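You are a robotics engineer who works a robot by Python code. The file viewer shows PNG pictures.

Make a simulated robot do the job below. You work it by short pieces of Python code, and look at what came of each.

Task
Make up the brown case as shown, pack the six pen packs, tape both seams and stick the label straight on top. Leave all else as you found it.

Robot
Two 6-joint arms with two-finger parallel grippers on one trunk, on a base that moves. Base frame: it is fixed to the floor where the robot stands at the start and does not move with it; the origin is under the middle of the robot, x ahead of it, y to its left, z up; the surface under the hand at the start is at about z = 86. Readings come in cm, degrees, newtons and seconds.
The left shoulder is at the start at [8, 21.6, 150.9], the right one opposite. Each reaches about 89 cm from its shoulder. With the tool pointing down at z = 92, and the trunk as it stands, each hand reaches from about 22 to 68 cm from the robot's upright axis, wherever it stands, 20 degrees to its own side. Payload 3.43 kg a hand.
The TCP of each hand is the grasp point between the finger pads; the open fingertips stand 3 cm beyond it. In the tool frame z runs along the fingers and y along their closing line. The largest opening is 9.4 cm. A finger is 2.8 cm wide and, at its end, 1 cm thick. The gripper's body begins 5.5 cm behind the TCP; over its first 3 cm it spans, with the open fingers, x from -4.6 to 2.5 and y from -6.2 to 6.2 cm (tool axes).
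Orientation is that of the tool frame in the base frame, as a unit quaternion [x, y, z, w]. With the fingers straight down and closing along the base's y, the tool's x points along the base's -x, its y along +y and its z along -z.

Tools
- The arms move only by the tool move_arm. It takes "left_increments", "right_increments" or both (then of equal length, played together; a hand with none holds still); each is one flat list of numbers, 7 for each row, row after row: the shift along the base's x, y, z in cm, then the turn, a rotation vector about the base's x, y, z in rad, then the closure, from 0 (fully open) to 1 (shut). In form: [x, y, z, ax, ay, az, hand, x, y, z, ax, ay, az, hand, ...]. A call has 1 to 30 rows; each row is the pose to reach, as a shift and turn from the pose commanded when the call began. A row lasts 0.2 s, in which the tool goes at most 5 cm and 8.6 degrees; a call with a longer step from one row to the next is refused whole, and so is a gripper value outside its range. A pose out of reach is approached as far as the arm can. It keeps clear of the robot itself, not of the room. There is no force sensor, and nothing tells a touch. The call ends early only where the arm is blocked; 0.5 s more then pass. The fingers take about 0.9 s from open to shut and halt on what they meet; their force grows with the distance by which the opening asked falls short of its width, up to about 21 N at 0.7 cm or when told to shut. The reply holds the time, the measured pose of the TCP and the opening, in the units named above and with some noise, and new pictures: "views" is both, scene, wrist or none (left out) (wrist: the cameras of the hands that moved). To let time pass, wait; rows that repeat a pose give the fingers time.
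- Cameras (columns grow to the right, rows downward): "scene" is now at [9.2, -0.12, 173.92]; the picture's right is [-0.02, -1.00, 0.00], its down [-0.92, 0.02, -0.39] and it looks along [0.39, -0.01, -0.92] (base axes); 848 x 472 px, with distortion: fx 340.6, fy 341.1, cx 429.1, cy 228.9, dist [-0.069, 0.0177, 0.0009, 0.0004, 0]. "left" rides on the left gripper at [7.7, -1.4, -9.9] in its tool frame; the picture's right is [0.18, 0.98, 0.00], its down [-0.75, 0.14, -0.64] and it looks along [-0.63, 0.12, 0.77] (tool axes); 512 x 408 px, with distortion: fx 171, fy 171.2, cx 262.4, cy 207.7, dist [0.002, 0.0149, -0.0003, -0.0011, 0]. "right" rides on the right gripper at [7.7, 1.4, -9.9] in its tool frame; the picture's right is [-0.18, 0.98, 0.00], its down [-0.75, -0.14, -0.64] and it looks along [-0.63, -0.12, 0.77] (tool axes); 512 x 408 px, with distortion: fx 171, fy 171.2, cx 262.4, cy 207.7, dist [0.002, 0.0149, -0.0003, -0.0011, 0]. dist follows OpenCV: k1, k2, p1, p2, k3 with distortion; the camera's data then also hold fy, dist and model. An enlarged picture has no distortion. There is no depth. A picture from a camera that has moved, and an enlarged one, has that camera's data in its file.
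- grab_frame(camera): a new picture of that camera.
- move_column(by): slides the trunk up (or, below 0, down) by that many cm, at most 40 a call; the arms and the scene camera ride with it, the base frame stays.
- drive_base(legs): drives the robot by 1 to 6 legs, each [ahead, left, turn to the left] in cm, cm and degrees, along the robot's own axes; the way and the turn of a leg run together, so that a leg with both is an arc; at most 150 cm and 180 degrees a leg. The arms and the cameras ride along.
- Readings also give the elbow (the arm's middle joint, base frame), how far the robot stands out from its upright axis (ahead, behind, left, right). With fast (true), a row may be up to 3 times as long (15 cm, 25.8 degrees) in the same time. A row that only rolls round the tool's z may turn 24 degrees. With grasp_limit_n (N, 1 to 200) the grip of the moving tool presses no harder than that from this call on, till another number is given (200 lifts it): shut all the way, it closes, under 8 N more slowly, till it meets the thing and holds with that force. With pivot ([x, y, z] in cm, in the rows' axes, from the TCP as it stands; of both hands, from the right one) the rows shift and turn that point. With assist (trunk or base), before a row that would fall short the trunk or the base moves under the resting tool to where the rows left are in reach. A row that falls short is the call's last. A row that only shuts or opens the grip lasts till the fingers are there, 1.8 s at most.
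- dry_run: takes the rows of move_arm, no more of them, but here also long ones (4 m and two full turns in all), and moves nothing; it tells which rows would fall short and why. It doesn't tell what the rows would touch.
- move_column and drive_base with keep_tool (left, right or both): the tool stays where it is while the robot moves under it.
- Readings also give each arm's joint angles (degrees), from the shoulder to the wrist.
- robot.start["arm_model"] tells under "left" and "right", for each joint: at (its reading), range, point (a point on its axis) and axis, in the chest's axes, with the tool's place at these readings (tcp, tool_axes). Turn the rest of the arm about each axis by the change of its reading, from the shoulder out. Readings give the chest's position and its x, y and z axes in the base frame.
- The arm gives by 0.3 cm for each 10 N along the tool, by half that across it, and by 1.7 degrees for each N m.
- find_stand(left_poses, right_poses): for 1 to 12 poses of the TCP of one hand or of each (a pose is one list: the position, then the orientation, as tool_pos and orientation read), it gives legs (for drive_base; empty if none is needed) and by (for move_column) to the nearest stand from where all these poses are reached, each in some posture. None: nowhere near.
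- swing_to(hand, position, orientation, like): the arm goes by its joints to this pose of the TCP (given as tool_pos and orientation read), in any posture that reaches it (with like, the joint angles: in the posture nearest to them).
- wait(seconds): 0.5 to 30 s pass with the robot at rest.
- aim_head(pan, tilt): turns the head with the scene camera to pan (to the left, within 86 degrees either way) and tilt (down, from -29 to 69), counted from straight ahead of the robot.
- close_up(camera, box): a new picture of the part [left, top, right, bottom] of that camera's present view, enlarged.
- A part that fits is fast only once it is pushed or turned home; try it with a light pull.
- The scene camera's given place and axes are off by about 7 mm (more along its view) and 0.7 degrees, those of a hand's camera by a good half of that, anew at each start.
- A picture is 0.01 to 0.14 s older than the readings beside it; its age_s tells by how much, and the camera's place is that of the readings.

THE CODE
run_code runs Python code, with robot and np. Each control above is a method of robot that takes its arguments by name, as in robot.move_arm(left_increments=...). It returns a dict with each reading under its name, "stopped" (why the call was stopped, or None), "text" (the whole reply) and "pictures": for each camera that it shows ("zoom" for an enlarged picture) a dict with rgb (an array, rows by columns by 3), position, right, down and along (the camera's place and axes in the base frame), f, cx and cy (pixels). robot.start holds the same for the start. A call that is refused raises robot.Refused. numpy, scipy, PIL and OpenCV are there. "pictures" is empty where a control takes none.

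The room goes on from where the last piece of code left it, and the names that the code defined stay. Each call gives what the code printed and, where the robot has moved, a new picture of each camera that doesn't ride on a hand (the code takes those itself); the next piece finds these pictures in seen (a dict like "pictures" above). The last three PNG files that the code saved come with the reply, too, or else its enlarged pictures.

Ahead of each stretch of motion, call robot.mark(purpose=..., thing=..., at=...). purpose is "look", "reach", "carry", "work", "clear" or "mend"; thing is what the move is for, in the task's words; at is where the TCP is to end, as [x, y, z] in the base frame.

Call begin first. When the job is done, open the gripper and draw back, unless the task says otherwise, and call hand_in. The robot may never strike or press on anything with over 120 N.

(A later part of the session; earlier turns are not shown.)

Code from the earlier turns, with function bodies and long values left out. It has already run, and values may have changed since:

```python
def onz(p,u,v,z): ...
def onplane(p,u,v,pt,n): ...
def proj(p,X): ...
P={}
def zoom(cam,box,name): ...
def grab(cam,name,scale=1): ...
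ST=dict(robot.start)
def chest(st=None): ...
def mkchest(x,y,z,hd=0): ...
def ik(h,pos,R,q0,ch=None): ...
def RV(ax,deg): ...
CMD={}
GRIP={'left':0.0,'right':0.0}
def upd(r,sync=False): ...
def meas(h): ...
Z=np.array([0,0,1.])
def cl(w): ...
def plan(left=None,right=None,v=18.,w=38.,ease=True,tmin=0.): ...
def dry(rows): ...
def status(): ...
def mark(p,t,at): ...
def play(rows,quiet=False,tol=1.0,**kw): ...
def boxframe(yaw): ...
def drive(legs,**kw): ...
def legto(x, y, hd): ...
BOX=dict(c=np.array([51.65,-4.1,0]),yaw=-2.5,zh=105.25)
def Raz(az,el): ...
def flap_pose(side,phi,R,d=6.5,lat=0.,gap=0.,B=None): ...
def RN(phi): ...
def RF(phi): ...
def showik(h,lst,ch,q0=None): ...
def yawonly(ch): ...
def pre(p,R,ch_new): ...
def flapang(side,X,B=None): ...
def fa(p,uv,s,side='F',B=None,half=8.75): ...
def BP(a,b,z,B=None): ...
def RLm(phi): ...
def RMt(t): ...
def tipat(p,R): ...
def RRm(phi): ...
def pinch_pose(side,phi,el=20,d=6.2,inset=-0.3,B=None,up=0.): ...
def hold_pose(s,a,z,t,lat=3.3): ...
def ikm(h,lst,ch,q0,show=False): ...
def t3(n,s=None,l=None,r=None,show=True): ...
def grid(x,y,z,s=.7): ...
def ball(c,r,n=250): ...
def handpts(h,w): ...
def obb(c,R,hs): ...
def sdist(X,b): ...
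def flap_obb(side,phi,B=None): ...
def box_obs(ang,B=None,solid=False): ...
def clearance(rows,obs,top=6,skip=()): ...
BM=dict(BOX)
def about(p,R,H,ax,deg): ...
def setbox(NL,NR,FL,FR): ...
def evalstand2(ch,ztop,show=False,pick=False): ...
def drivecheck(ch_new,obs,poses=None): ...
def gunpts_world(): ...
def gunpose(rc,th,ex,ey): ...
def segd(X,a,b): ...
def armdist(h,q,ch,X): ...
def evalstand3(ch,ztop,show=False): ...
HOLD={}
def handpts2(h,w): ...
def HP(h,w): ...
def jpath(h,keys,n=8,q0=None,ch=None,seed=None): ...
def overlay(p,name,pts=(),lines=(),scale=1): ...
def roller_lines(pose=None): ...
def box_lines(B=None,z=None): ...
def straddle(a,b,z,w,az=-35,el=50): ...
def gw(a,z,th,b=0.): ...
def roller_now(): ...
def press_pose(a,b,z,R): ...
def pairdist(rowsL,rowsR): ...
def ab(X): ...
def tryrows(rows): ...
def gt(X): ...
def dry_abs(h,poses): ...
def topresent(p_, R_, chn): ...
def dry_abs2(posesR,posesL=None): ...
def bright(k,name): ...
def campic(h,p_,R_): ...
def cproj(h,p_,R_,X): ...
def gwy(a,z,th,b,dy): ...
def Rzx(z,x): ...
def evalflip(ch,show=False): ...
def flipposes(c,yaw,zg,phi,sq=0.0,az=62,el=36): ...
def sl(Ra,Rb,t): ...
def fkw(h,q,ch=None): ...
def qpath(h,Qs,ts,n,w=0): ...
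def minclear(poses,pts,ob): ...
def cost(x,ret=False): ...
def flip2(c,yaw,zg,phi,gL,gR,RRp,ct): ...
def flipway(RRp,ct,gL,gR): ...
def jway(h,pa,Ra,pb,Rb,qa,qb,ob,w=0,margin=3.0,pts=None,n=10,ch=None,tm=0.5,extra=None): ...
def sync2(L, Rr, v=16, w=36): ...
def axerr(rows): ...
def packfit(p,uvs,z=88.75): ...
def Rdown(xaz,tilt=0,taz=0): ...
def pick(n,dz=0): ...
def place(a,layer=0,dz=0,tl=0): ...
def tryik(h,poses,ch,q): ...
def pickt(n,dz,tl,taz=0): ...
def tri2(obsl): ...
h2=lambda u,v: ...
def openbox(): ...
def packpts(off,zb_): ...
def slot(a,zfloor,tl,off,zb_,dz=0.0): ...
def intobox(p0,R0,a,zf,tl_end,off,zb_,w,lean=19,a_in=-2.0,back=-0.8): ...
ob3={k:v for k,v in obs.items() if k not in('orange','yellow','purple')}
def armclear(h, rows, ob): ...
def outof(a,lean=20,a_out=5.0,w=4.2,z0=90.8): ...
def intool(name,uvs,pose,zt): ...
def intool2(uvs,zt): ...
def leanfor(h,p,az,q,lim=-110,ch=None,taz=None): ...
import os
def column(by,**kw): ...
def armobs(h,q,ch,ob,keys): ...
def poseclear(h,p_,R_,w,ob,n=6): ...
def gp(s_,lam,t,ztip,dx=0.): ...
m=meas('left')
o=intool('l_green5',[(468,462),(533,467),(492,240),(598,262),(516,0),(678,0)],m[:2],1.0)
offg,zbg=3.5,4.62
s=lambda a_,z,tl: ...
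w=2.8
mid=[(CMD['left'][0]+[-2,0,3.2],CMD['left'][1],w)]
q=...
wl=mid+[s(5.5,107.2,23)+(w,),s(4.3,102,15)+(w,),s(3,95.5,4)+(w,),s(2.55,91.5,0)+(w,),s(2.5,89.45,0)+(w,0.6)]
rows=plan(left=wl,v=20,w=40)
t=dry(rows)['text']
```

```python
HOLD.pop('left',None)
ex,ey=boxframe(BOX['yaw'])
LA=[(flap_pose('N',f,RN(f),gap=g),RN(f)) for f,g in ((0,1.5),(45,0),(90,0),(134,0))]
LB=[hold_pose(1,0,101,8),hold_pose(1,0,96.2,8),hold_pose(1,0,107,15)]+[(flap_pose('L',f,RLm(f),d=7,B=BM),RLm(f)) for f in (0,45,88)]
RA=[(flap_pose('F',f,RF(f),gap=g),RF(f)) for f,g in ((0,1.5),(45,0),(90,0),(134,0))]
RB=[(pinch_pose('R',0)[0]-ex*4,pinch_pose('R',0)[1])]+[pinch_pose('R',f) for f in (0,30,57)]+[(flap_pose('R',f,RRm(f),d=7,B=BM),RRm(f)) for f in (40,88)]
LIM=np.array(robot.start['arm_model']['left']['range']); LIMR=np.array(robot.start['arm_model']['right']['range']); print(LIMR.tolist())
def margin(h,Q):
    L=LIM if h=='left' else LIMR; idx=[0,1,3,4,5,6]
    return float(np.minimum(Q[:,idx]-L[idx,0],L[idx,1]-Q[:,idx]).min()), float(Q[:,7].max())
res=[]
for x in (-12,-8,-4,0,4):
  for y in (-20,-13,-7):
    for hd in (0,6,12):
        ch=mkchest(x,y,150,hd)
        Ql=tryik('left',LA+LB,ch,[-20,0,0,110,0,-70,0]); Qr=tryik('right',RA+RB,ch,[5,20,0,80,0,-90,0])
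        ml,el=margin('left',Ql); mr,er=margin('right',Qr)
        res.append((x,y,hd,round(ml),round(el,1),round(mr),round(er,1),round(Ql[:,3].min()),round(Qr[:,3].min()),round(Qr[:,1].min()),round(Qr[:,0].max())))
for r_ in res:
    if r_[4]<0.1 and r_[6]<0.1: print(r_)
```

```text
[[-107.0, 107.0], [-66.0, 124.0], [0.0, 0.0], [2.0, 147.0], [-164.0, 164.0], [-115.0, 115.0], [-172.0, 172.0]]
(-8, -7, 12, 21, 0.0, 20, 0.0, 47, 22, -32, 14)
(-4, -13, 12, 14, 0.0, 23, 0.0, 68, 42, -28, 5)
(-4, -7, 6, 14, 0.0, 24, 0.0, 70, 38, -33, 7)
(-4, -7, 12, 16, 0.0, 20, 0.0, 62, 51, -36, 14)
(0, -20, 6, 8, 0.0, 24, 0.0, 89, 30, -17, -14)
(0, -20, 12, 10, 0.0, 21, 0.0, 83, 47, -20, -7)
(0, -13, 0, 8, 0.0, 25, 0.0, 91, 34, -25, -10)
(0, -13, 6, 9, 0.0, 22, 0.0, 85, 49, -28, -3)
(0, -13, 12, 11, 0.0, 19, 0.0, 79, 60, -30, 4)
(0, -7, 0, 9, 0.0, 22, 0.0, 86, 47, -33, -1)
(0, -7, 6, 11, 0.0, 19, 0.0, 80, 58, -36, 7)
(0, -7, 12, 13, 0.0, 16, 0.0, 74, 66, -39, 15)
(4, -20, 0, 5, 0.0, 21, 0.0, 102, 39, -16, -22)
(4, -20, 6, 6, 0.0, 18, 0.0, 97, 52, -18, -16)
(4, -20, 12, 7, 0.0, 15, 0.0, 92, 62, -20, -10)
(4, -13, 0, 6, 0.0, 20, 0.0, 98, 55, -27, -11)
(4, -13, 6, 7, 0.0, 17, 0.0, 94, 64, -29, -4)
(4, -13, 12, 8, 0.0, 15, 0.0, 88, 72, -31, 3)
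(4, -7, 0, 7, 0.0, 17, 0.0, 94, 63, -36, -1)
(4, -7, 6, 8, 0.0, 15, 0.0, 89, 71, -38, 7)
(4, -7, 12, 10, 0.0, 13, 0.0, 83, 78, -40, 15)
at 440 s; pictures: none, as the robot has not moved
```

```python
ch0=chest()
for st in ((0,-20,12),(0,-13,6),(-4,-13,12),(0,-16,9),(4,-20,6),(4,-13,0)):
    chn=mkchest(st[0],st[1],ch0[0][2],st[2])
    tl=dry_abs2(None,[topresent(*p_,chn) for p_ in [(BP(-18,5,110),RN(0))]+LA+[(BP(-8,2,104),RN(120))]+LB])
    tr=dry_abs2([topresent(*p_,chn) for p_ in [(BP(10,-10,116),Raz(25,55))]+RA+[(BP(8,-3,108),RF(0)),(BP(-5,-18,112),Raz(10,45))]+RB])
    print(st,'\n L',tl[:200],'\n R',tr[:200])
print(tryik('left',LA+LB,mkchest(0,-16,150,9),[-20,0,0,110,0,-70,0]).round(0))
print(tryik('right',RA+RB,mkchest(0,-16,150,9),[5,20,0,80,0,-90,0]).round(0))
```

```text
(0, -20, 12) 
 L left hand would fall short: row 7, 8, 9, 10 (row 7: joint 6 at its end (1 is at the shoulder); short by 2.7 cm and 107.0 degrees; another posture of the arm reaches the last pose; with assist the robo 
 R right hand would fall short: row 8, 11, 12 (row 8: the arm would meet the robot's body; short by 2.6 cm and 4.0 degrees; another posture of the arm reaches the last pose; with assist the robot looks f
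(0, -13, 6) 
 L left hand would fall short: row 7, 8, 9, 10 (row 7: joint 6 at its end (1 is at the shoulder); short by 3.0 cm and 116.0 degrees; another posture of the arm reaches the last pose; with assist the robo 
 R right hand would fall short: row 8, 11 (row 8: the arm would meet the robot's body; short by 0.8 cm and 1.0 degrees; another posture of the arm reaches the last pose; with assist the robot looks for a
(-4, -13, 12) 
 L left hand would fall short: row 7, 8, 9, 10 (row 7: joint 6 at its end (1 is at the shoulder); short by 2.9 cm and 114.0 degrees; another posture of the arm reaches the last pose; with assist the robo 
 R every row is in reach
(0, -16, 9) 
 L left hand would fall short: row 7, 8, 9, 10 (row 7: joint 6 at its end (1 is at the shoulder); short by 3.0 cm and 112.0 degrees; another posture of the arm reaches the last pose; with assist the robo 
 R right hand would fall short: row 8, 11 (row 8: the arm would meet the robot's body; short by 1.8 cm and 3.0 degrees; another posture of the arm reaches the last pose; with assist the robot looks for a
(4, -20, 6) 
 L left hand would fall short: row 7, 8, 9, 10 (row 7: joint 6 at its end (1 is at the shoulder); short by 2.8 cm and 108.0 degrees; another posture of the arm reaches the last pose; with assist the robo 
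 R right hand would fall short: row 8, 9, 10, 11, 12 (row 8: the arm would meet the robot's body; short by 6.7 cm and 11.0 degrees; another posture of the arm reaches the last pose; with assist the robot
(4, -13, 0) 
 L left hand would fall short: row 7, 8, 9, 10 (row 7: joint 6 at its end (1 is at the shoulder); short by 3.1 cm and 118.0 degrees; another posture of the arm reaches the last pose; with assist the robo 
 R right hand would fall short: row 8, 9, 10, 11, 12 (row 8: the arm would meet the robot's body; short by 4.4 cm and 7.0 degrees; another posture of the arm reaches the last pose; with assist the robot 
[[ -35.  -24.    0.  128.   -1.  -64.    2.    0.]
 [ -30.  -11.    0.  118.    2.  -72.   -4.    0.]
 [ -28.   -3.    0.  106.    3.  -73.   -6.    0.]
 [ -28.   -0.    0.   97.    2.  -76.   -6.    0.]
 [ -23.   19.    0.   91.    2. -101.  -79.    0.]
 [ -23.   17.    0.   84.    2.  -93.  -79.    0.]
 [ -23.   17.    0.  103.    0. -105.  -79.    0.]
 [   1.    9.    0.   98.   36.  -88.  -60.    0.]
 [  -7.    8.    0.   97.   33.  -82.  -54.    0.]
 [ -12.    7.    0.   91.   32.  -74.  -54.    0.]]
[[-15.  45.   0.  49.   1. -86.  -9.   0.]
 [-18.  33.   0.  68.   1. -93.  -6.   0.]
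 [-20.  28.   0.  68.   1. -88.  -4.   0.]
 [-20.  28.   0.  60.   1. -80.  -4.   0.]
 [-68. -24.   0. 110. -70. -79.  90.   0.]
 [-57. -23.   0. 109. -70. -69.  86.   0.]
 [-62. -12.   0.  98. -73. -83.  61.   0.]
 [-64.  -4.   0.  82. -79. -91.  43.   0.]
 [ -4.  -1.   0. 107.  29. -78. -45.   0.]
 [-11.   1.   0.  98.  26. -69. -43.   0.]]
at 440 s; pictures: scene
```

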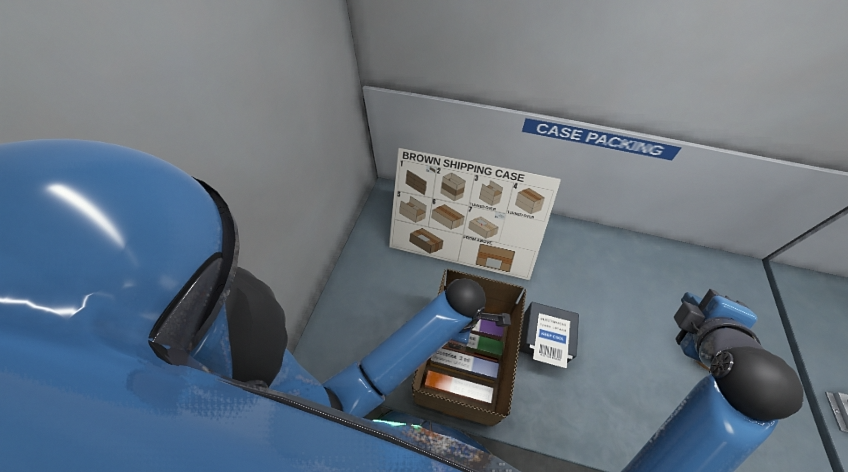

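```python
ob3['p6']=obb(BP(2.5,0,90.9),np.c_[ex,ey,Z],np.array([1.7,7.8,1.35]))
chF=mkchest(-4,-13,chest()[0][2],12)
pL0=flap_pose('N',0,RN(0),gap=2.5); pL0[2]=111; pR0=flap_pose('F',0,RF(0),gap=2.0); pR0[2]=111
print(pL0,pR0)
Lr=pre(pL0,RN(0),chF); Rr_=pre(pR0,RF(0),chF); print(Lr[0],Rr_[0])
s=lambda a_,z,tl:slot(a_,z,tl,offg,zbg)
G0=GRIP['left']; GRIP['left']=cl(4.2)
top=s(5,105.8,23)
wl=[s(2.6,92,1)+(4.2,),s(3.2,96,5)+(4.2,),s(4.2,101,15)+(4.0,),top+(3.0,),((top[0]+Lr[0])/2+[1.5,0,1],sl(top[1],Lr[1],0.5),1.5),Lr+(0,)]
pr0,Rr0=CMD['right']
wr=[None,None,(pr0+(Rr_[0]-pr0)*0.15,sl(Rr0,Rr_[1],0.12),0),(pr0+(Rr_[0]-pr0)*0.35,sl(Rr0,Rr_[1],0.25),0),(pr0+(Rr_[0]-pr0)*0.7,sl(Rr0,Rr_[1],0.6),0),Rr_+(0,)]
rows=plan(left=wl,right=wr,v=22,w=40); print(len(rows['left']),dry(rows)['text'][:400]); clearance(rows,{k:v for k,v in ob3.items() if k!='p6'}); armclear('left',rows,ob3); pairdist(rows['left'],rows['right'])
GRIP['left']=G0
drivecheck(chF,ob3,{'left':Lr+(1,),'right':Rr_+(1,)}); print(legto(-4,-13,12))
```

```text
[ 33.78  -8.1  111.  ] [ 69.13 -10.18 111.  ]
[ 53.61 -20.36 111.  ] [ 83.49 -39.37 111.  ]
every row is in reach
24 every row is in reach
  clear ('left', 'finger', 'p5') (0.3, 0)
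  clear ('left', 'body', 'wL') (0.9, 1)
  clear ('left', 'cam', 'wR') (1.4, 0)
  clear ('left', 'finger', 'p3') (2.1, 0)
  clear ('left', 'finger', 'wR') (2.5, 20)
  clear ('left', 'finger', 'p2') (2.5, 0)
  arm to flap tops 3.7
  between hands (17.6, 5, 'wrist')
  clear ('left', 'finger', 'wR') (2.4, 4)
  clear ('left', 'finger', 'wN') (2.8, 9)
  clear ('right', 'finger', 'wF') (3.4, 11)
  clear ('left', 'cam', 'wN') (6.4, 3)
[-22.14, -7.79, 29.1]
at 440 s; pictures: scene
```

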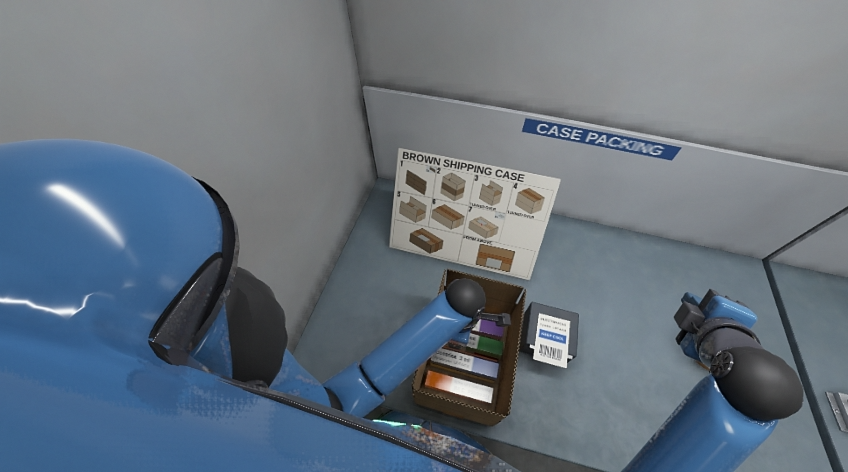

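```python
mark('clear','green pen pack',CMD['left'][0])
play({'left':[(CMD['left'][0],CMD['left'][1],cl(4.2))]},quiet=True)
mark('reach','short top flaps of the case',pL0)
rows=plan(left=wl,right=wr,v=22,w=40); play(rows)
drive([legto(-4,-13,12)])
upd(robot.aim_head(pan=-8,tilt=55))
p=grab('scene','s_fold0')
c=proj(p,BP(0,0,98)); print(c)
zoom('scene',[c[0]-90,c[1]-75,c[0]+90,c[1]+75],'s_fold0z'); os.remove('s_fold0.png')
grab('left','l_fold0',2); grab('right','r_fold0',2)
```

```text
left [ 53.73 -20.4  111.33] err [ 0.12 -0.04  0.33] rot [0.1 0.2 0.1] w 0.01 q [-40.6, -10.6, 0.0, 132.4, -2.2, -82.1, 3.2]
right [ 83.49 -39.35 111.16] err [-0.    0.02  0.16] rot [ 0.1  0.1 -0.3] w 0.03 q [-7.4, 50.2, 0.0, 50.1, 1.9, -92.7, -13.0]
t 446.3 chest [18.18, -6.18, 149.69] stopped None
left [ 33.23  -8.33 111.28] err [ 0.12 -0.11  0.28] rot [ 0.1  0.1 -0. ] w 0.01 q [-40.9, -10.7, 0.0, 132.3, -2.7, -81.9, 3.3]
right [ 68.57  -9.92 111.19] err [0.09 0.21 0.14] rot [-0.   0.2 -0.3] w 0.03 q [-7.4, 50.3, 0.0, 50.0, 1.9, -92.6, -13.1]
t 448.7 chest [-4.77, -13.26, 149.64] stopped None
[-4.23, -12.83, 12.3]
[[432.53 250.33]]
Traceback (most recent call last):
  File "code240", line 9, in <module>
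    zoom('scene',[c[0]-90,c[1]-75,c[0]+90,c[1]+75],'s_fold0z'); os.remove('s_fold0.png')
                          ~^^^
IndexError: index 1 is out of bounds for axis 0 with size 1
at 450 s; pictures: scene, s_fold0.png
```

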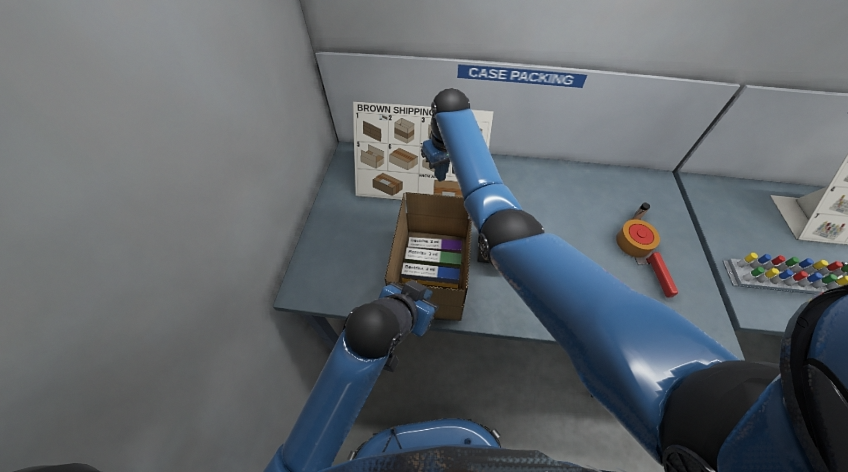

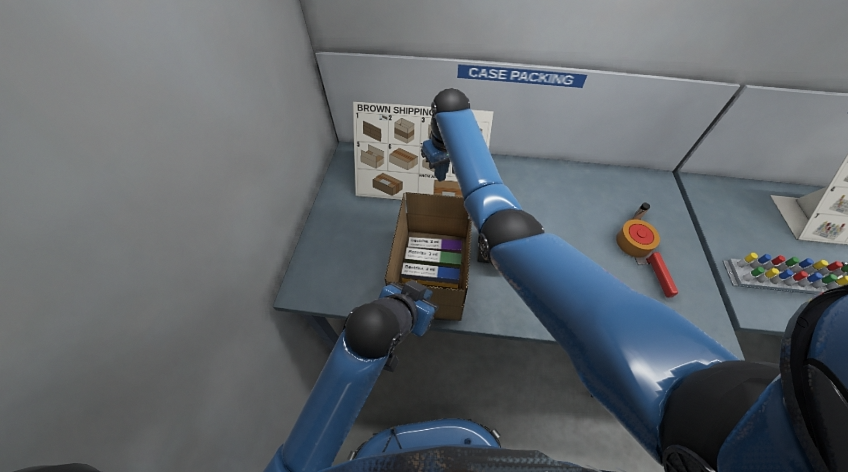

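```python
os.remove('s_fold0.png')
status(); print(ST['robot x, y, heading'])
zoom('scene',[345,175,520,330],'s_fold0z')
grab('left','l_fold0',2); grab('right','r_fold0',2)
```

```text
left [ 33.49  -8.23 111.19] err [ 0.38 -0.01  0.19] rot [0.1 0.1 0.1] w 0.01 q [-40.9, -10.6, 0.0, 132.3, -2.7, -81.9, 3.3]
right [ 68.79  -9.95 111.15] err [0.31 0.18 0.1 ] rot [-0.1  0.2 -0.3] w 0.03 q [-7.4, 50.3, 0.0, 50.0, 1.9, -92.6, -13.1]
t 450.1 chest [-4.48, -13.17, 149.63] stopped None
[-4.2, -12.82, 12.3]
at 450 s; pictures: s_fold0z.png, l_fold0.png, r_fold0.png
```

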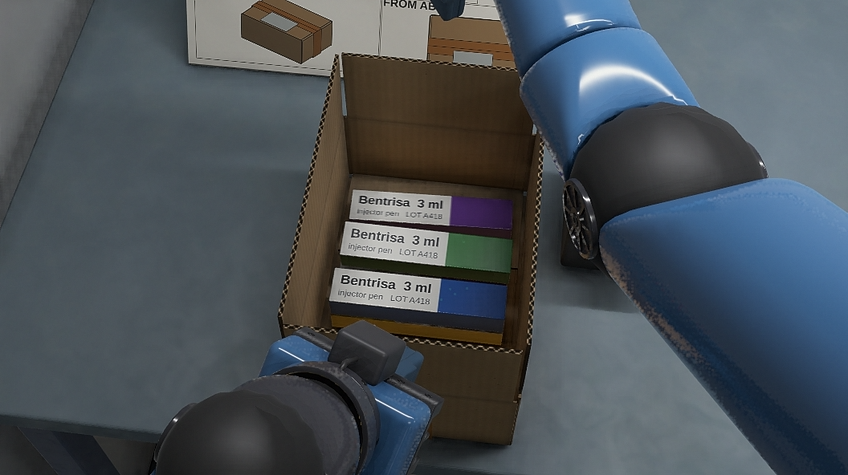

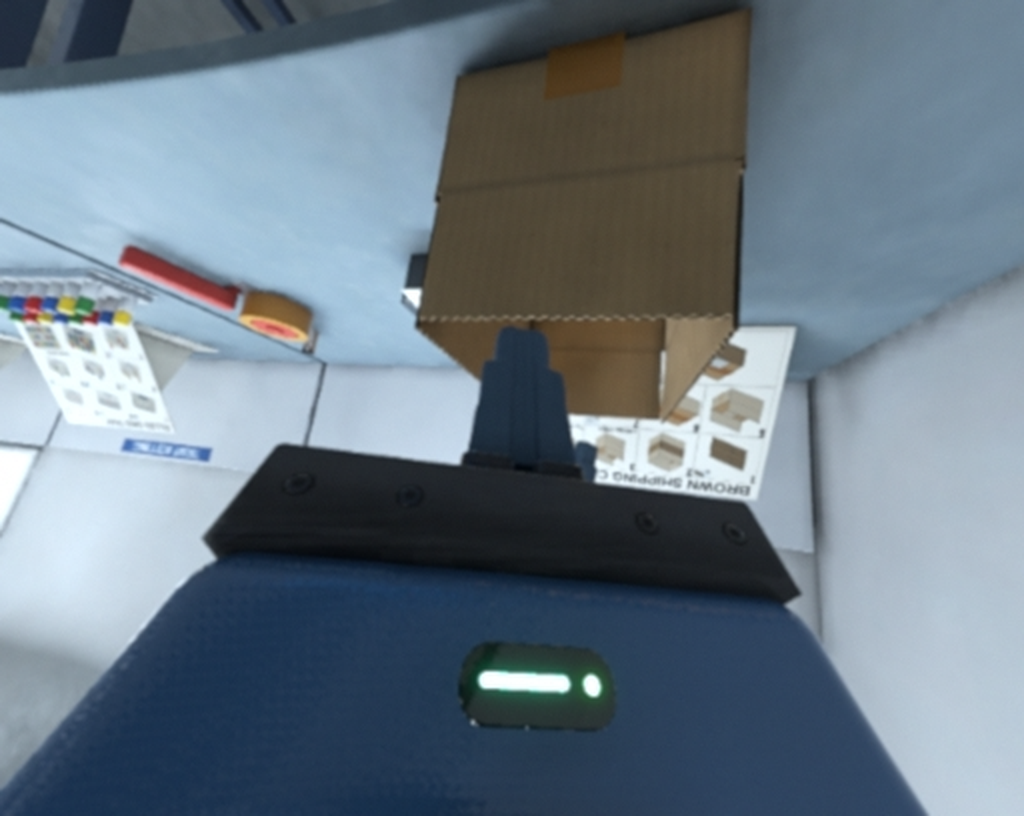

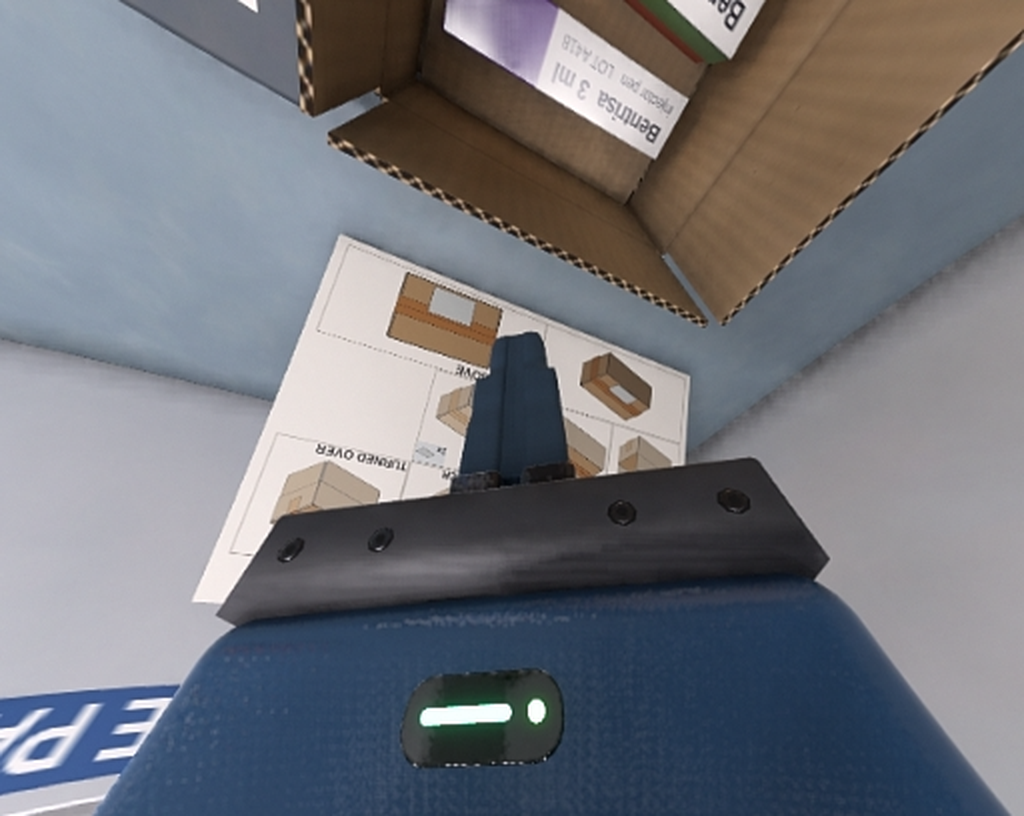

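```python
S,L,Rr2=P['s_fold0z'],P['l_fold0'],P['r_fold0']
for n,o in (('near flap top R',[(S,(524,350)),(L,h2(422,320))]),('near hinge R',[(S,(518,401)),(L,h2(440,194))]),('near bottom R',[(S,(511,443)),(L,h2(458,76))]),
            ('near flap top L',[(S,(285,327)),(L,h2(729,316))]),('far flap top L',[(S,(342,55)),(Rr2,h2(705,322))]),('major L far top',[(S,(336,56)),(Rr2,h2(722,320))]),('major L far top',[(L,h2(664,416)),(Rr2,h2(722,320))]),('far hinge L',[(S,(345,116)),(Rr2,h2(664,254))])):
    X,e=tri2(o); print(n,X.round(2),ab(X),e)
pl=BP(-13.32,0,90)
for n,uv in (('bottom R',(458,76)),('bottom L',(750,10)),('hinge R',(440,192)),('hinge L',(744,158)),('top R',(422,320)),('top L',(730,316)),('tape',(545,98)),('tape',(621,84)),('tape0',(550,52))):
    print(n,ab(onplane(L,*h2(*uv),pl,ex)))
```

```text
near flap top R [ 38.71 -17.45 104.87] [-13.4   -8.82 104.87] [np.float64(0.01), np.float64(0.01)]
near hinge R [ 38.56 -17.75  95.79] [-13.54  -9.12  95.79] [np.float64(0.02), np.float64(0.02)]
near bottom R [ 38.63 -17.96  86.09] [-13.46  -9.33  86.09] [np.float64(0.02), np.float64(0.02)]
near flap top L [ 39.25  -0.09 104.87] [-13.65   8.55 104.87] [np.float64(0.2), np.float64(0.2)]
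far flap top L [ 65.76  -1.02 104.84] [ 12.88   8.82 104.84] [np.float64(0.01), np.float64(0.01)]
major L far top [ 65.26  -0.58 105.21] [ 12.35   9.24 105.21] [np.float64(0.04), np.float64(0.04)]
major L far top [ 65.3   -0.62 104.64] [ 12.39   9.21 104.64] [np.float64(0.37), np.float64(0.37)]
far hinge L [65.56 -0.76 96.47] [12.67  9.08 96.47] [np.float64(0.14), np.float64(0.14)]
bottom R [-13.32  -9.46  85.82]
bottom L [-13.32   8.98  86.01]
hinge R [-13.32  -9.28  95.42]
hinge L [-13.32   9.    95.56]
top R [-13.32  -8.89 104.82]
top L [-13.32   8.49 104.71]
tape [-13.32  -2.66  89.08]
tape [-13.32   2.18  89.11]
tape0 [-13.32  -2.71  85.43]
at 450 s; pictures: none, as the robot has not moved
```

```python
BOX['c']=BOX['c']+np.array([-0.22,-0.08,0]); BM['c']=BOX['c'].copy(); BOX['zh']=96.0; BM['zh']=96.3
p=zoom('left',[220,0,390,110],'l_nearleg'); print(p['rgb'].shape)
bright('l_nearleg','l_nearlegb')
```

```text
(410, 512, 3)
at 450 s; pictures: l_nearleg.png, l_nearlegb.png
```

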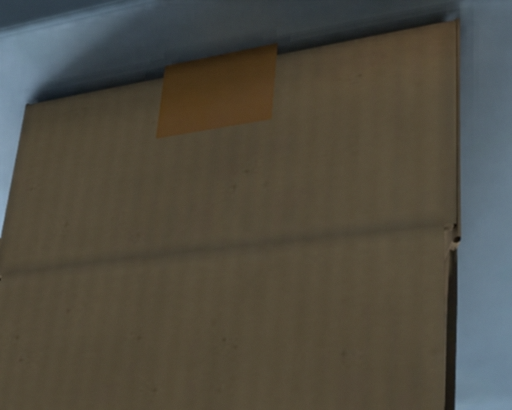

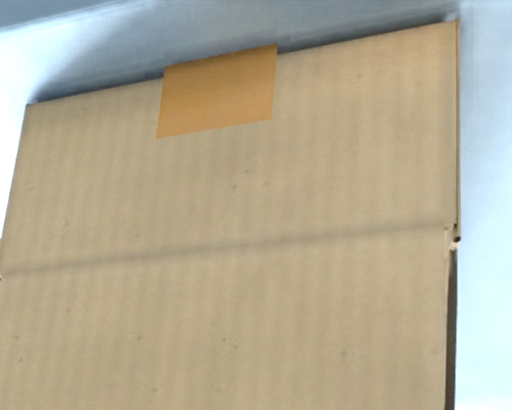

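```python
p=P['l_nearleg']; pl=BP(-13.32,0,90)
for n,uv in (('tape bottom',(164,67)),('tape bottom',(277,44)),('tape top',(157,138)),('tape top',(271,120)),('wall bottom',(160,78)),('wall bottom',(282,53)),('hinge',(150,254)),('hinge',(270,242))):
    print(n,ab(onplane(p,*uv,pl,ex)))
print([k for k in P.keys()])
```

```text
tape bottom [-13.32  -2.67  85.54]
tape bottom [-13.32   2.23  85.56]
tape top [-13.32  -2.56  89.51]
tape top [-13.32   2.24  89.59]
wall bottom [-13.32  -2.79  86.14]
wall bottom [-13.32   2.46  86.12]
hinge [-13.32  -2.21  95.5 ]
hinge [-13.32   2.58  95.57]
['s0', 'case0', 'r0', 'l0', 'c1', 'l1', 'r1', 'g1', 'lab1', 'back1', 'g2', 'r2', 'l2', 'pk1', 'pk2', 'g3', 'sb', 's1', 'g4', 'lab2', 'case1', 'post1', 'case2', 'l', 'r', 'ra', 'rb', 'lb', 'la', 'rc', 'sc', 'sd', 'sa', 'g5', 'g6', 'rz', 'sz', 'lz', 'sa2', 'r0g', 'sy', 's_now', 'r_now', 'l_now', 'z_cut', 'z_cutl', 'z_poster', 'z_far', 'z_far2', 'z_nw', 'z_nl', 'zb', 'l_a', 'z_a', 'zg', 'zp', 'z4', 'z5', 'z6', 'r_label1', 'r_label1z', 'r_label2', 'r_label3', 'z_or', 'z_bl', 'r_label4', 'z_above', 'l_purple_in', 's_purple_in', 's_poster2', 's_red', 's_blue', 'l_red', 's_3packs', 'l_red2', 'l_red_in', 's_red_in', 'l_blue0', 's_4packs', 'l_green0', 'l_blue1', 'l_blue2', 'l_blue_in', 's_blue_in', 'l_green1', 's_5packs', 'l_green2', 'l_green3', 'l_green4', 'l_green5', 'l_green6', 'l_green_in', 's_green_in', 's_fold0', 's_fold0z', 'l_fold0', 'r_fold0', 'l_nearleg']
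at 450 s; pictures: none, as the robot has not moved
```

```python
BOX['zh']=96.1; BM['zh']=96.4
for h in ('left','right'): CMD[h]=meas(h)[:2]
base={k:ob3[k] for k in ('table','printer','label','poster','gun','wall','back','foot')}
pk={k:obb(BP(a,0,z),np.c_[ex,ey,Z],np.array([1.7,7.8,1.35])) for k,a,z in (('p1',-7.55,88.3),('p2',-2.45,88),('p4',2.45,88),('p3',7.5,88.3),('p5',-2.45,90.7),('p6',2.55,90.7))}
obM=dict(base,**pk,**box_obs({'L':0,'R':0},BM))
for k in ('wN','wF'): obM[k]=box_obs({},BOX)[k]
ph=[0,20,45,70,90,112,134]
wl=[(flap_pose('N',0,RN(0),d=7.3,gap=1.6),RN(0),0)]+[(flap_pose('N',f,RN(f),d=6.7),RN(f),0) for f in ph]
wr=[(flap_pose('F',0,RF(0),d=7.3,gap=1.4),RF(0),0)]+[(flap_pose('F',f,RF(f),d=6.7),RF(f),0) for f in ph]
rows=plan(left=wl,right=wr,v=11,w=30); print(len(rows['left']),dry(rows)['text'][:300]); clearance(rows,obM,8); pairdist(rows['left'],rows['right'])
def armall(h,rows,ob,keys):
    q=np.array(ST[h+'_joint angles']); out={}
    for r_ in rows[h]:
        q=ik(h,r_[0],r_[1],q,chest())[0]
        for k,v in armobs(h,q,chest(),ob,keys).items(): out[k]=min(out.get(k,99),min(v))
    print('  arm',h,out,q.round(0))
armall('right',rows,obM,['fR','fL','poster']); armall('left',rows,obM,['fR','fL','table'])
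```

```text
every row is in reach
14 every row is in reach
  clear ('right', 'finger', 'p6') (0.3, 12)
  clear ('left', 'finger', 'p5') (1.0, 13)
  clear ('left', 'body', 'fL') (1.2, 12)
  clear ('right', 'finger', 'p3') (1.5, 13)
  clear ('left', 'finger', 'p1') (1.7, 13)
  clear ('right', 'cam', 'fR') (1.7, 13)
  clear ('right', 'finger', 'p4') (2.0, 13)
  clear ('right', 'body', 'fR') (2.3, 13)
  between hands (1.8, 11, 'cam')
  arm right {'fR': 5.8, 'fL': 9.0, 'poster': 24.4} [-11.  30.   0.  57.   1. -79. -10.]
  arm left {'fR': 9.8, 'fL': 4.9, 'table': 22.5} [-33.  10.   0.  85.   2. -74.  -4.]
at 450 s; pictures: scene
```

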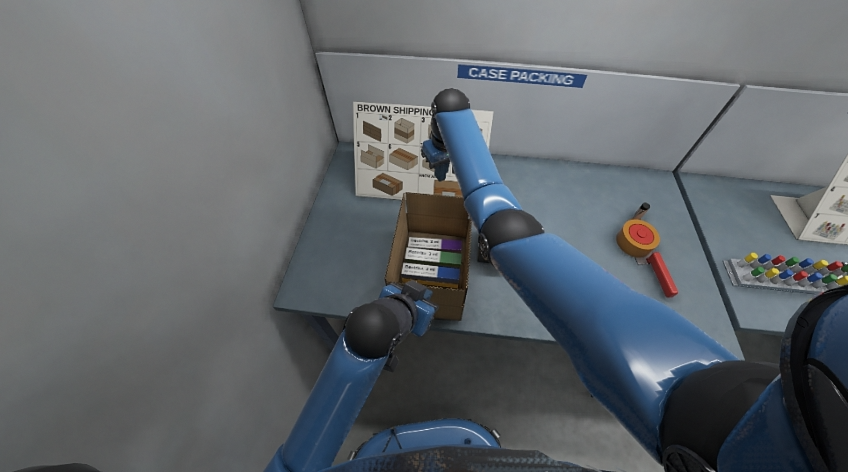

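```python
dd=lambda f:np.interp(f,[0,45,90,134],[6.7,6.6,6.0,5.8])
wl=[(flap_pose('N',0,RN(0),d=7.3,gap=1.6),RN(0),0)]+[(flap_pose('N',f,RN(f),d=dd(f)),RN(f),0) for f in ph]
wr=[(flap_pose('F',0,RF(0),d=7.3,gap=1.4),RF(0),0)]+[(flap_pose('F',f,RF(f),d=dd(f)),RF(f),0) for f in ph]
rows=plan(left=wl,right=wr,v=10,w=30); t=dry(rows)['text']; clearance(rows,obM,4); pairdist(rows['left'],rows['right']); assert 'every row' in t
mark('work','short top flaps of the case',wl[-1][0]); play(rows)
zoom('scene',[345,175,520,330],'s_fold1'); grab('left','l_fold1',2); grab('right','r_fold1',2)
```

```text
every row is in reach
  clear ('right', 'finger', 'p6') (1.1, 13)
  clear ('left', 'body', 'fL') (1.2, 12)
  clear ('right', 'cam', 'fR') (1.7, 14)
  clear ('left', 'finger', 'p5') (1.8, 14)
  between hands (2.8, 12, 'cam')
left [43.95 -8.39 95.54] err [-0.07 -0.05  0.27] rot [-0.2 -0.3 -0.2] w 0.01 q [-33.3, 9.0, 0.0, 87.9, 1.7, -75.4, -4.1]
right [59.2  -9.9  95.07] err [-0.11 -0.    0.17] rot [ 0.1 -0.2 -0. ] w 0.03 q [-10.9, 30.8, 0.0, 56.6, 1.5, -79.4, -10.0]
t 453.5 chest [-4.5, -13.16, 149.73] stopped None
at 454 s; pictures: scene, s_fold1.png, l_fold1.png, r_fold1.png
```

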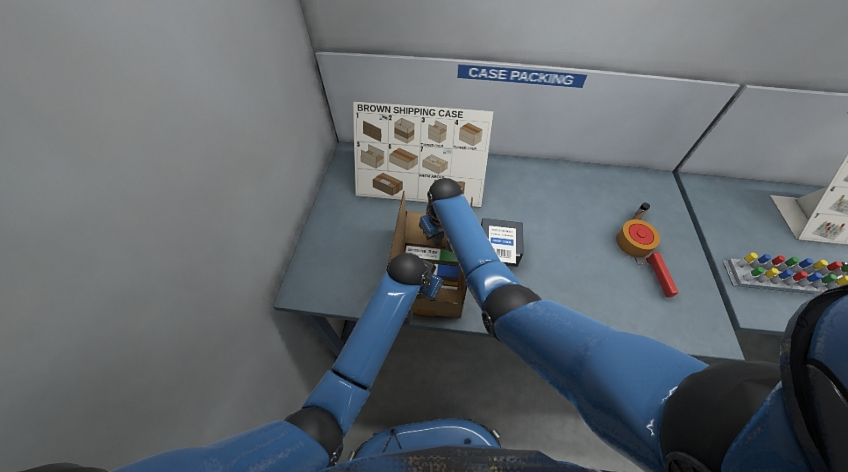

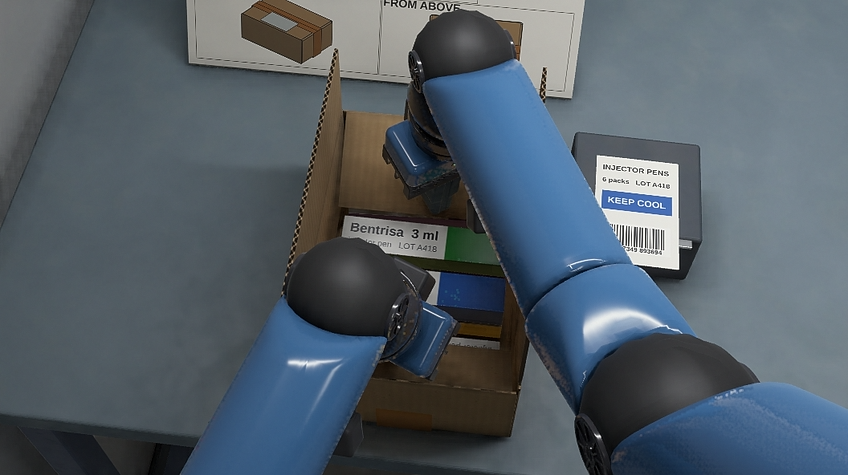

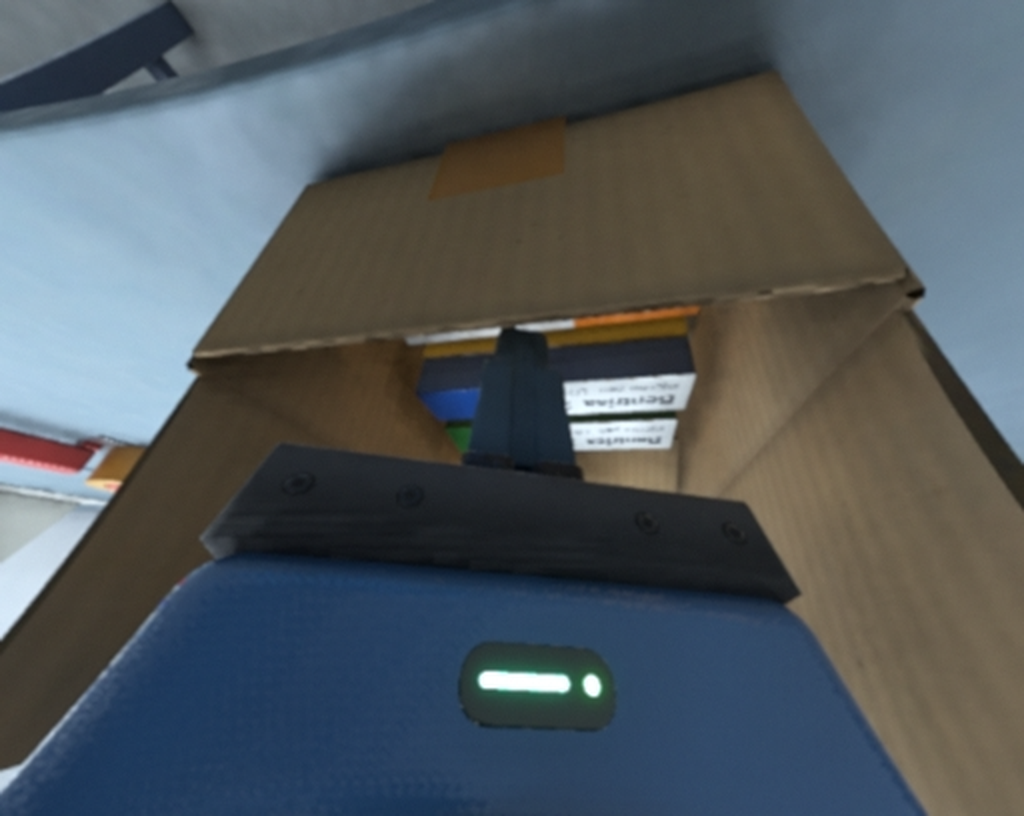

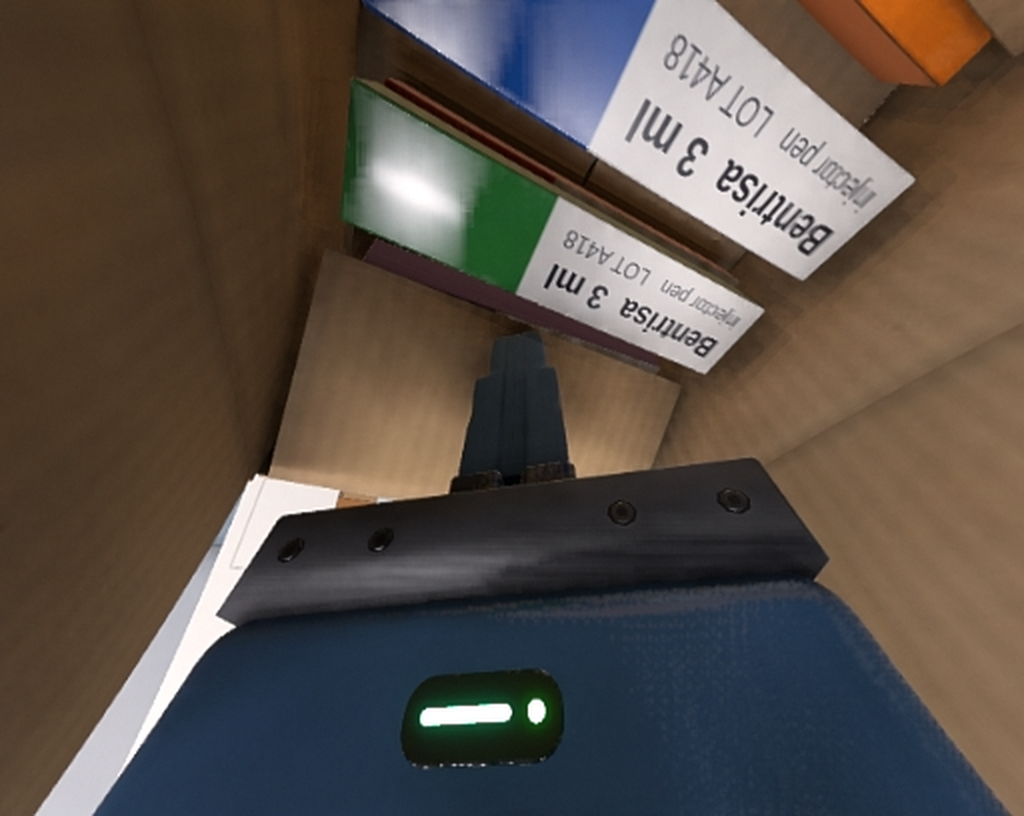

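```python
S,L=P['s_fold1'],P['l_fold1']
for n,o in (('near hinge R',[(S,(518,393)),(L,h2(193,358))]),('near bottom R',[(S,(510,436)),(L,h2(306,186))])):
    X,e=tri2(o); print(n,X.round(2),ab(X),e)
for n,a,b,z in (('L major far top',(336,56),(335,49),105.2),('bottom R',(511,443),(510,436),86.1),('hinge R',(518,401),(518,393),95.8)):
    print(n,(onz(S,*b,z)-onz(P['s_fold0z'],*a,z)).round(2))
print(ab(onz(S,544,68,105.2)),ab(onz(S,335,49,105.2)))
for uv in ((306,186),(772,70)): print(ab(onz(L,*h2(*uv),86.1)))
for uv in ((193,358),(922,290)): print(ab(onz(L,*h2(*uv),96.1)))
```

```text
near hinge R [ 39.08 -17.73  95.99] [-12.8   -8.99  95.99] [np.float64(0.01), np.float64(0.01)]
near bottom R [ 39.07 -17.82  86.39] [-12.81  -9.08  86.39] [np.float64(0.05), np.float64(0.05)]
L major far top [0.77 0.2  0.  ]
bottom R [0.59 0.11 0.  ]
hinge R [0.63 0.02 0.  ]
[ 13.43  -8.8  105.2 ] [ 13.38   9.59 105.2 ]
[-12.75  -9.3   86.1 ]
[-12.84   9.16  86.1 ]
[-12.93  -8.75  96.1 ]
[-12.65   9.43  96.1 ]
at 454 s; pictures: none, as the robot has not moved
```

```python
BOX['c']=BOX['c']+np.array([0.6,0.14,0]); BM['c']=BOX['c'].copy(); print(BOX)
def mkob(L=0,R=0,N=None,F=None):
    o=dict(base,**box_obs({'L':L,'R':R},BM))
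    for k in ('wN','wF'): o[k]=box_obs({},BOX)[k]
    if N is not None: o['fN']=flap_obb('N',N,BOX)
    if F is not None: o['fF']=flap_obb('F',F,BOX)
    return o
obM=mkob()
DP=7.0
pp,Rp=pinch_pose('R',0,d=DP)
qr=np.array(ST['right_joint angles'])
r1=(BP(8.3,-1,103),RF(0)); r2=(BP(7,-3.5,110.5),Raz(28,76))
rpre=(pp-Rp[:,2]*5.2,Rp)
ws=jway('right',r2[0],r2[1],rpre[0],rpre[1],qr,[-66,-22,0,108,-70,-76,88],obM,w=3.0,margin=3.0,n=7)
wr=[r1+(0,),r2+(0,)]+[(p_,R_,min(3.4,0.6*(i+1))) for i,(p_,R_) in enumerate(ws)]
ph0,Rh0=hold_pose(1,0,101.3,6)
l0=CMD['left']
wl=[(l0[0]+[0,0,3.5],l0[1],0),(l0[0]+[0.3,0,6.5],l0[1],0.5)]
for f in (0.1,0.25,0.45,0.65,0.85,1.0):
    wl.append((wl[1][0]+(ph0-wl[1][0])*f+[0,0,1.0*np.sin(np.pi*f)],sl(l0[1],Rh0,f),9.4*min(1,f*1.1)))
rows=plan(left=wl,right=wr,v=22,w=40); print(len(rows['left']),dry(rows)['text'][:300]); clearance(rows,obM,8); pairdist(rows['left'],rows['right'])
armall('right',rows,obM,['fR','fL','table']); armall('left',rows,obM,['fR','fL','table'])
for w_ in wr: print(w_[0].round(1))
```

```text
{'c': array([52.88, -9.19,  0.  ]), 'yaw': -2.6, 'zh': 96.1}
jway [  -8.   28.    0.   88.    2. -103.   -7.] [-53. -29.   0. 118. -69. -69.  83.] (np.float64(3.0), 71, array([-36.,  10.,   0., 103., -39., -77.,  37.]))
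left hand would fall short: row 8, 9 (row 8: the arm would meet the other arm; short by 0.8 cm and 5.0 degrees; the last pose is in reach with the trunk moved by -10.0 cm; with assist the robot looks for a place from which the rows are in reach)
right hand would fall short: row 8, 9 (row 8: the arm would meet the other arm; short by 1.2 cm and 4.0 degrees; another posture of the arm reaches the last pose; with assist the robot looks for a place from which the rows are in reach)
19 left hand would fall short: row 8, 9 (row 8: the arm would meet the other arm; short by 0.8 cm and 5.0 degrees; the last pose is in reach with the trunk moved by -10.0 cm; with assist the robot looks for a place from which the rows are in reach)
right hand would fall short: row 8, 9 (row 8: the arm 
  clear ('right', 'finger', 'fR') (0.4, 16)
  clear ('right', 'cam', 'fR') (1.4, 0)
  clear ('left', 'body', 'fL') (1.6, 2)
  clear ('left', 'finger', 'wN') (1.8, 0)
  clear ('right', 'body', 'fR') (1.9, 1)
  clear ('right', 'finger', 'fL') (2.7, 11)
  clear ('left', 'finger', 'fL') (3.1, 12)
  clear ('left', 'wrist', 'fL') (3.5, 0)
  between hands (0.0, 9, 'finger')
  arm right {'fR': 7.1, 'fL': 10.2, 'table': 24.9} [-53. -29.   0. 118. -69. -69.  83.]
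  arm left {'fR': 10.5, 'fL': 6.1, 'table': 23.5} [-27.  31.   0.  72.   2. -97. -77.]
[ 61.1 -10.6 103. ]
[ 59.7 -13.  110.5]
[ 59.1  -8.2 111.3]
[ 56.6  -4.9 111.6]
[ 53.   -3.2 111.4]
[ 48.8  -3.6 110.7]
[ 44.  -6. 109.]
[ 39.1 -10.7 106.8]
[ 34.5 -17.5 105.2]
at 454 s; pictures: scene
```

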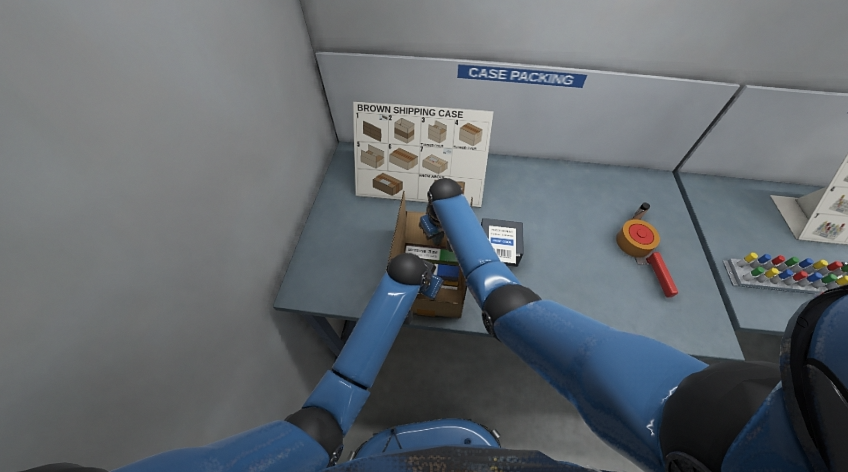

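```python
r2=(BP(7.5,-2.5,110),Raz(30,77))
wr=[r1+(0,),r2+(0,),(np.array([56,-21,111.5]),Raz(20,62),1.0),(np.array([46,-24,110.5]),Raz(9,44),2.2),(np.array([37,-21.5,107.5]),Raz(1,28),3.2),(rpre[0],rpre[1],3.4)]
wl=[(l0[0]+[0,0,3.5],l0[1],0),(l0[0]+[0.3,0,6.5],l0[1],0.5)]
for f in (0.15,0.5,0.82,1.0):
    wl.append((wl[1][0]+(ph0-wl[1][0])*f+[0,0,1.0*np.sin(np.pi*f)],sl(l0[1],Rh0,f),9.4*min(1,f*1.1)))
rows=plan(left=wl,right=wr,v=22,w=40); print(len(rows['left']),dry(rows)['text'][:300]); clearance(rows,obM,8); pairdist(rows['left'],rows['right'])
armall('right',rows,obM,['fR','fL','table']); armall('left',rows,obM,['fR','fL','table'])
print(tryik('right',[r_[:2] for r_ in rows['right']],chest(),qr).round(0))
```

```text
every row is in reach
16 every row is in reach
  clear ('right', 'finger', 'fR') (0.3, 13)
  clear ('right', 'cam', 'fR') (1.4, 0)
  clear ('left', 'body', 'fL') (1.6, 2)
  clear ('left', 'finger', 'wN') (1.8, 0)
  clear ('right', 'body', 'fR') (1.9, 1)
  clear ('left', 'finger', 'fL') (3.1, 11)
  clear ('left', 'wrist', 'fL') (3.5, 0)
  clear ('left', 'body', 'wN') (3.6, 0)
  between hands (4.1, 0, 'cam')
  arm right {'fR': 7.0, 'fL': 10.2, 'table': 24.9} [-53. -29.   0. 118. -69. -69.  83.]
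  arm left {'fR': 10.5, 'fL': 6.1, 'table': 23.5} [-27.  31.   0.  72.   2. -97. -77.]
[[ -11.   31.    0.   58.    1.  -81.  -10.    0.]
 [ -10.   32.    0.   62.    1.  -86.  -10.    0.]
 [ -10.   33.    0.   67.    2.  -92.  -11.    0.]
 [  -9.   31.    0.   77.    2.  -98.  -10.    0.]
 [  -8.   28.    0.   88.    2. -102.   -8.    0.]
 [  -4.   21.    0.  100.    3. -100.   -7.    0.]
 [  -1.   14.    0.  109.    4.  -97.   -7.    0.]
 [   0.    6.    0.  118.    2.  -91.   -4.    0.]
 [  -1.   -3.    0.  125.    0.  -84.   -1.    0.]
 [  -2.  -11.    0.  130.   -3.  -75.    3.    0.]
 [  -7.  -20.    0.  132.  -10.  -64.   12.    0.]
 [ -15.  -27.    0.  132.  -23.  -55.   27.    0.]
 [ -28.  -32.    0.  130.  -42.  -53.   50.    0.]
 [ -42.  -32.    0.  125.  -59.  -60.   70.    0.]
 [ -50.  -30.    0.  120.  -67.  -67.   80.    0.]
 [ -53.  -29.    0.  118.  -69.  -69.   83.    0.]]
at 454 s; pictures: scene
```

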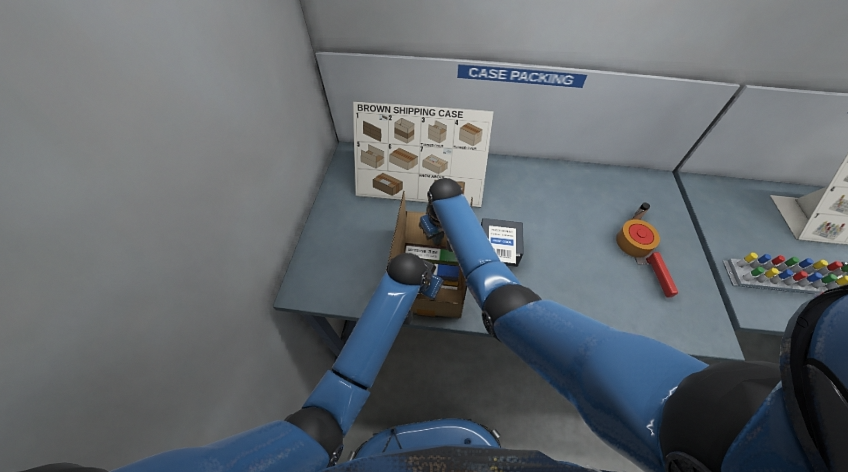

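```python
wr[4]=(np.array([35.5,-22.5,108.2]),Raz(1,29),3.2); wr[5]=(rpre[0]-Rp[:,2]*0.6,rpre[1],3.4)
rows=plan(left=wl,right=wr,v=21,w=36); t=dry(rows)['text']; clearance(rows,obM,3); assert 'every row' in t
mark('reach','right long top flap of the case',pp); play(rows)
zoom('scene',[345,175,520,330],'s_fold2'); grab('left','l_fold2',2); grab('right','r_fold2',2)
```

```text
every row is in reach
  clear ('right', 'cam', 'fR') (1.4, 0)
  clear ('left', 'body', 'fL') (1.6, 2)
  clear ('left', 'finger', 'wN') (1.8, 0)
left [ 52.6   -5.79 104.33] err [-0.13 -0.09  0.1 ] rot [0.1 0.  0.1] w 9.23 q [-27.5, 31.2, 0.0, 72.4, 2.0, -97.0, -77.1]
right [ 33.98 -17.46 105.31] err [-0.    0.03 -0.07] rot [ 0.2  0.1 -0.2] w 3.4 q [-54.5, -29.1, 0.0, 118.7, -68.8, -70.4, 83.2]
t 458.0 chest [-4.45, -13.17, 149.73] stopped None
at 458 s; pictures: scene, s_fold2.png, l_fold2.png, r_fold2.png
```

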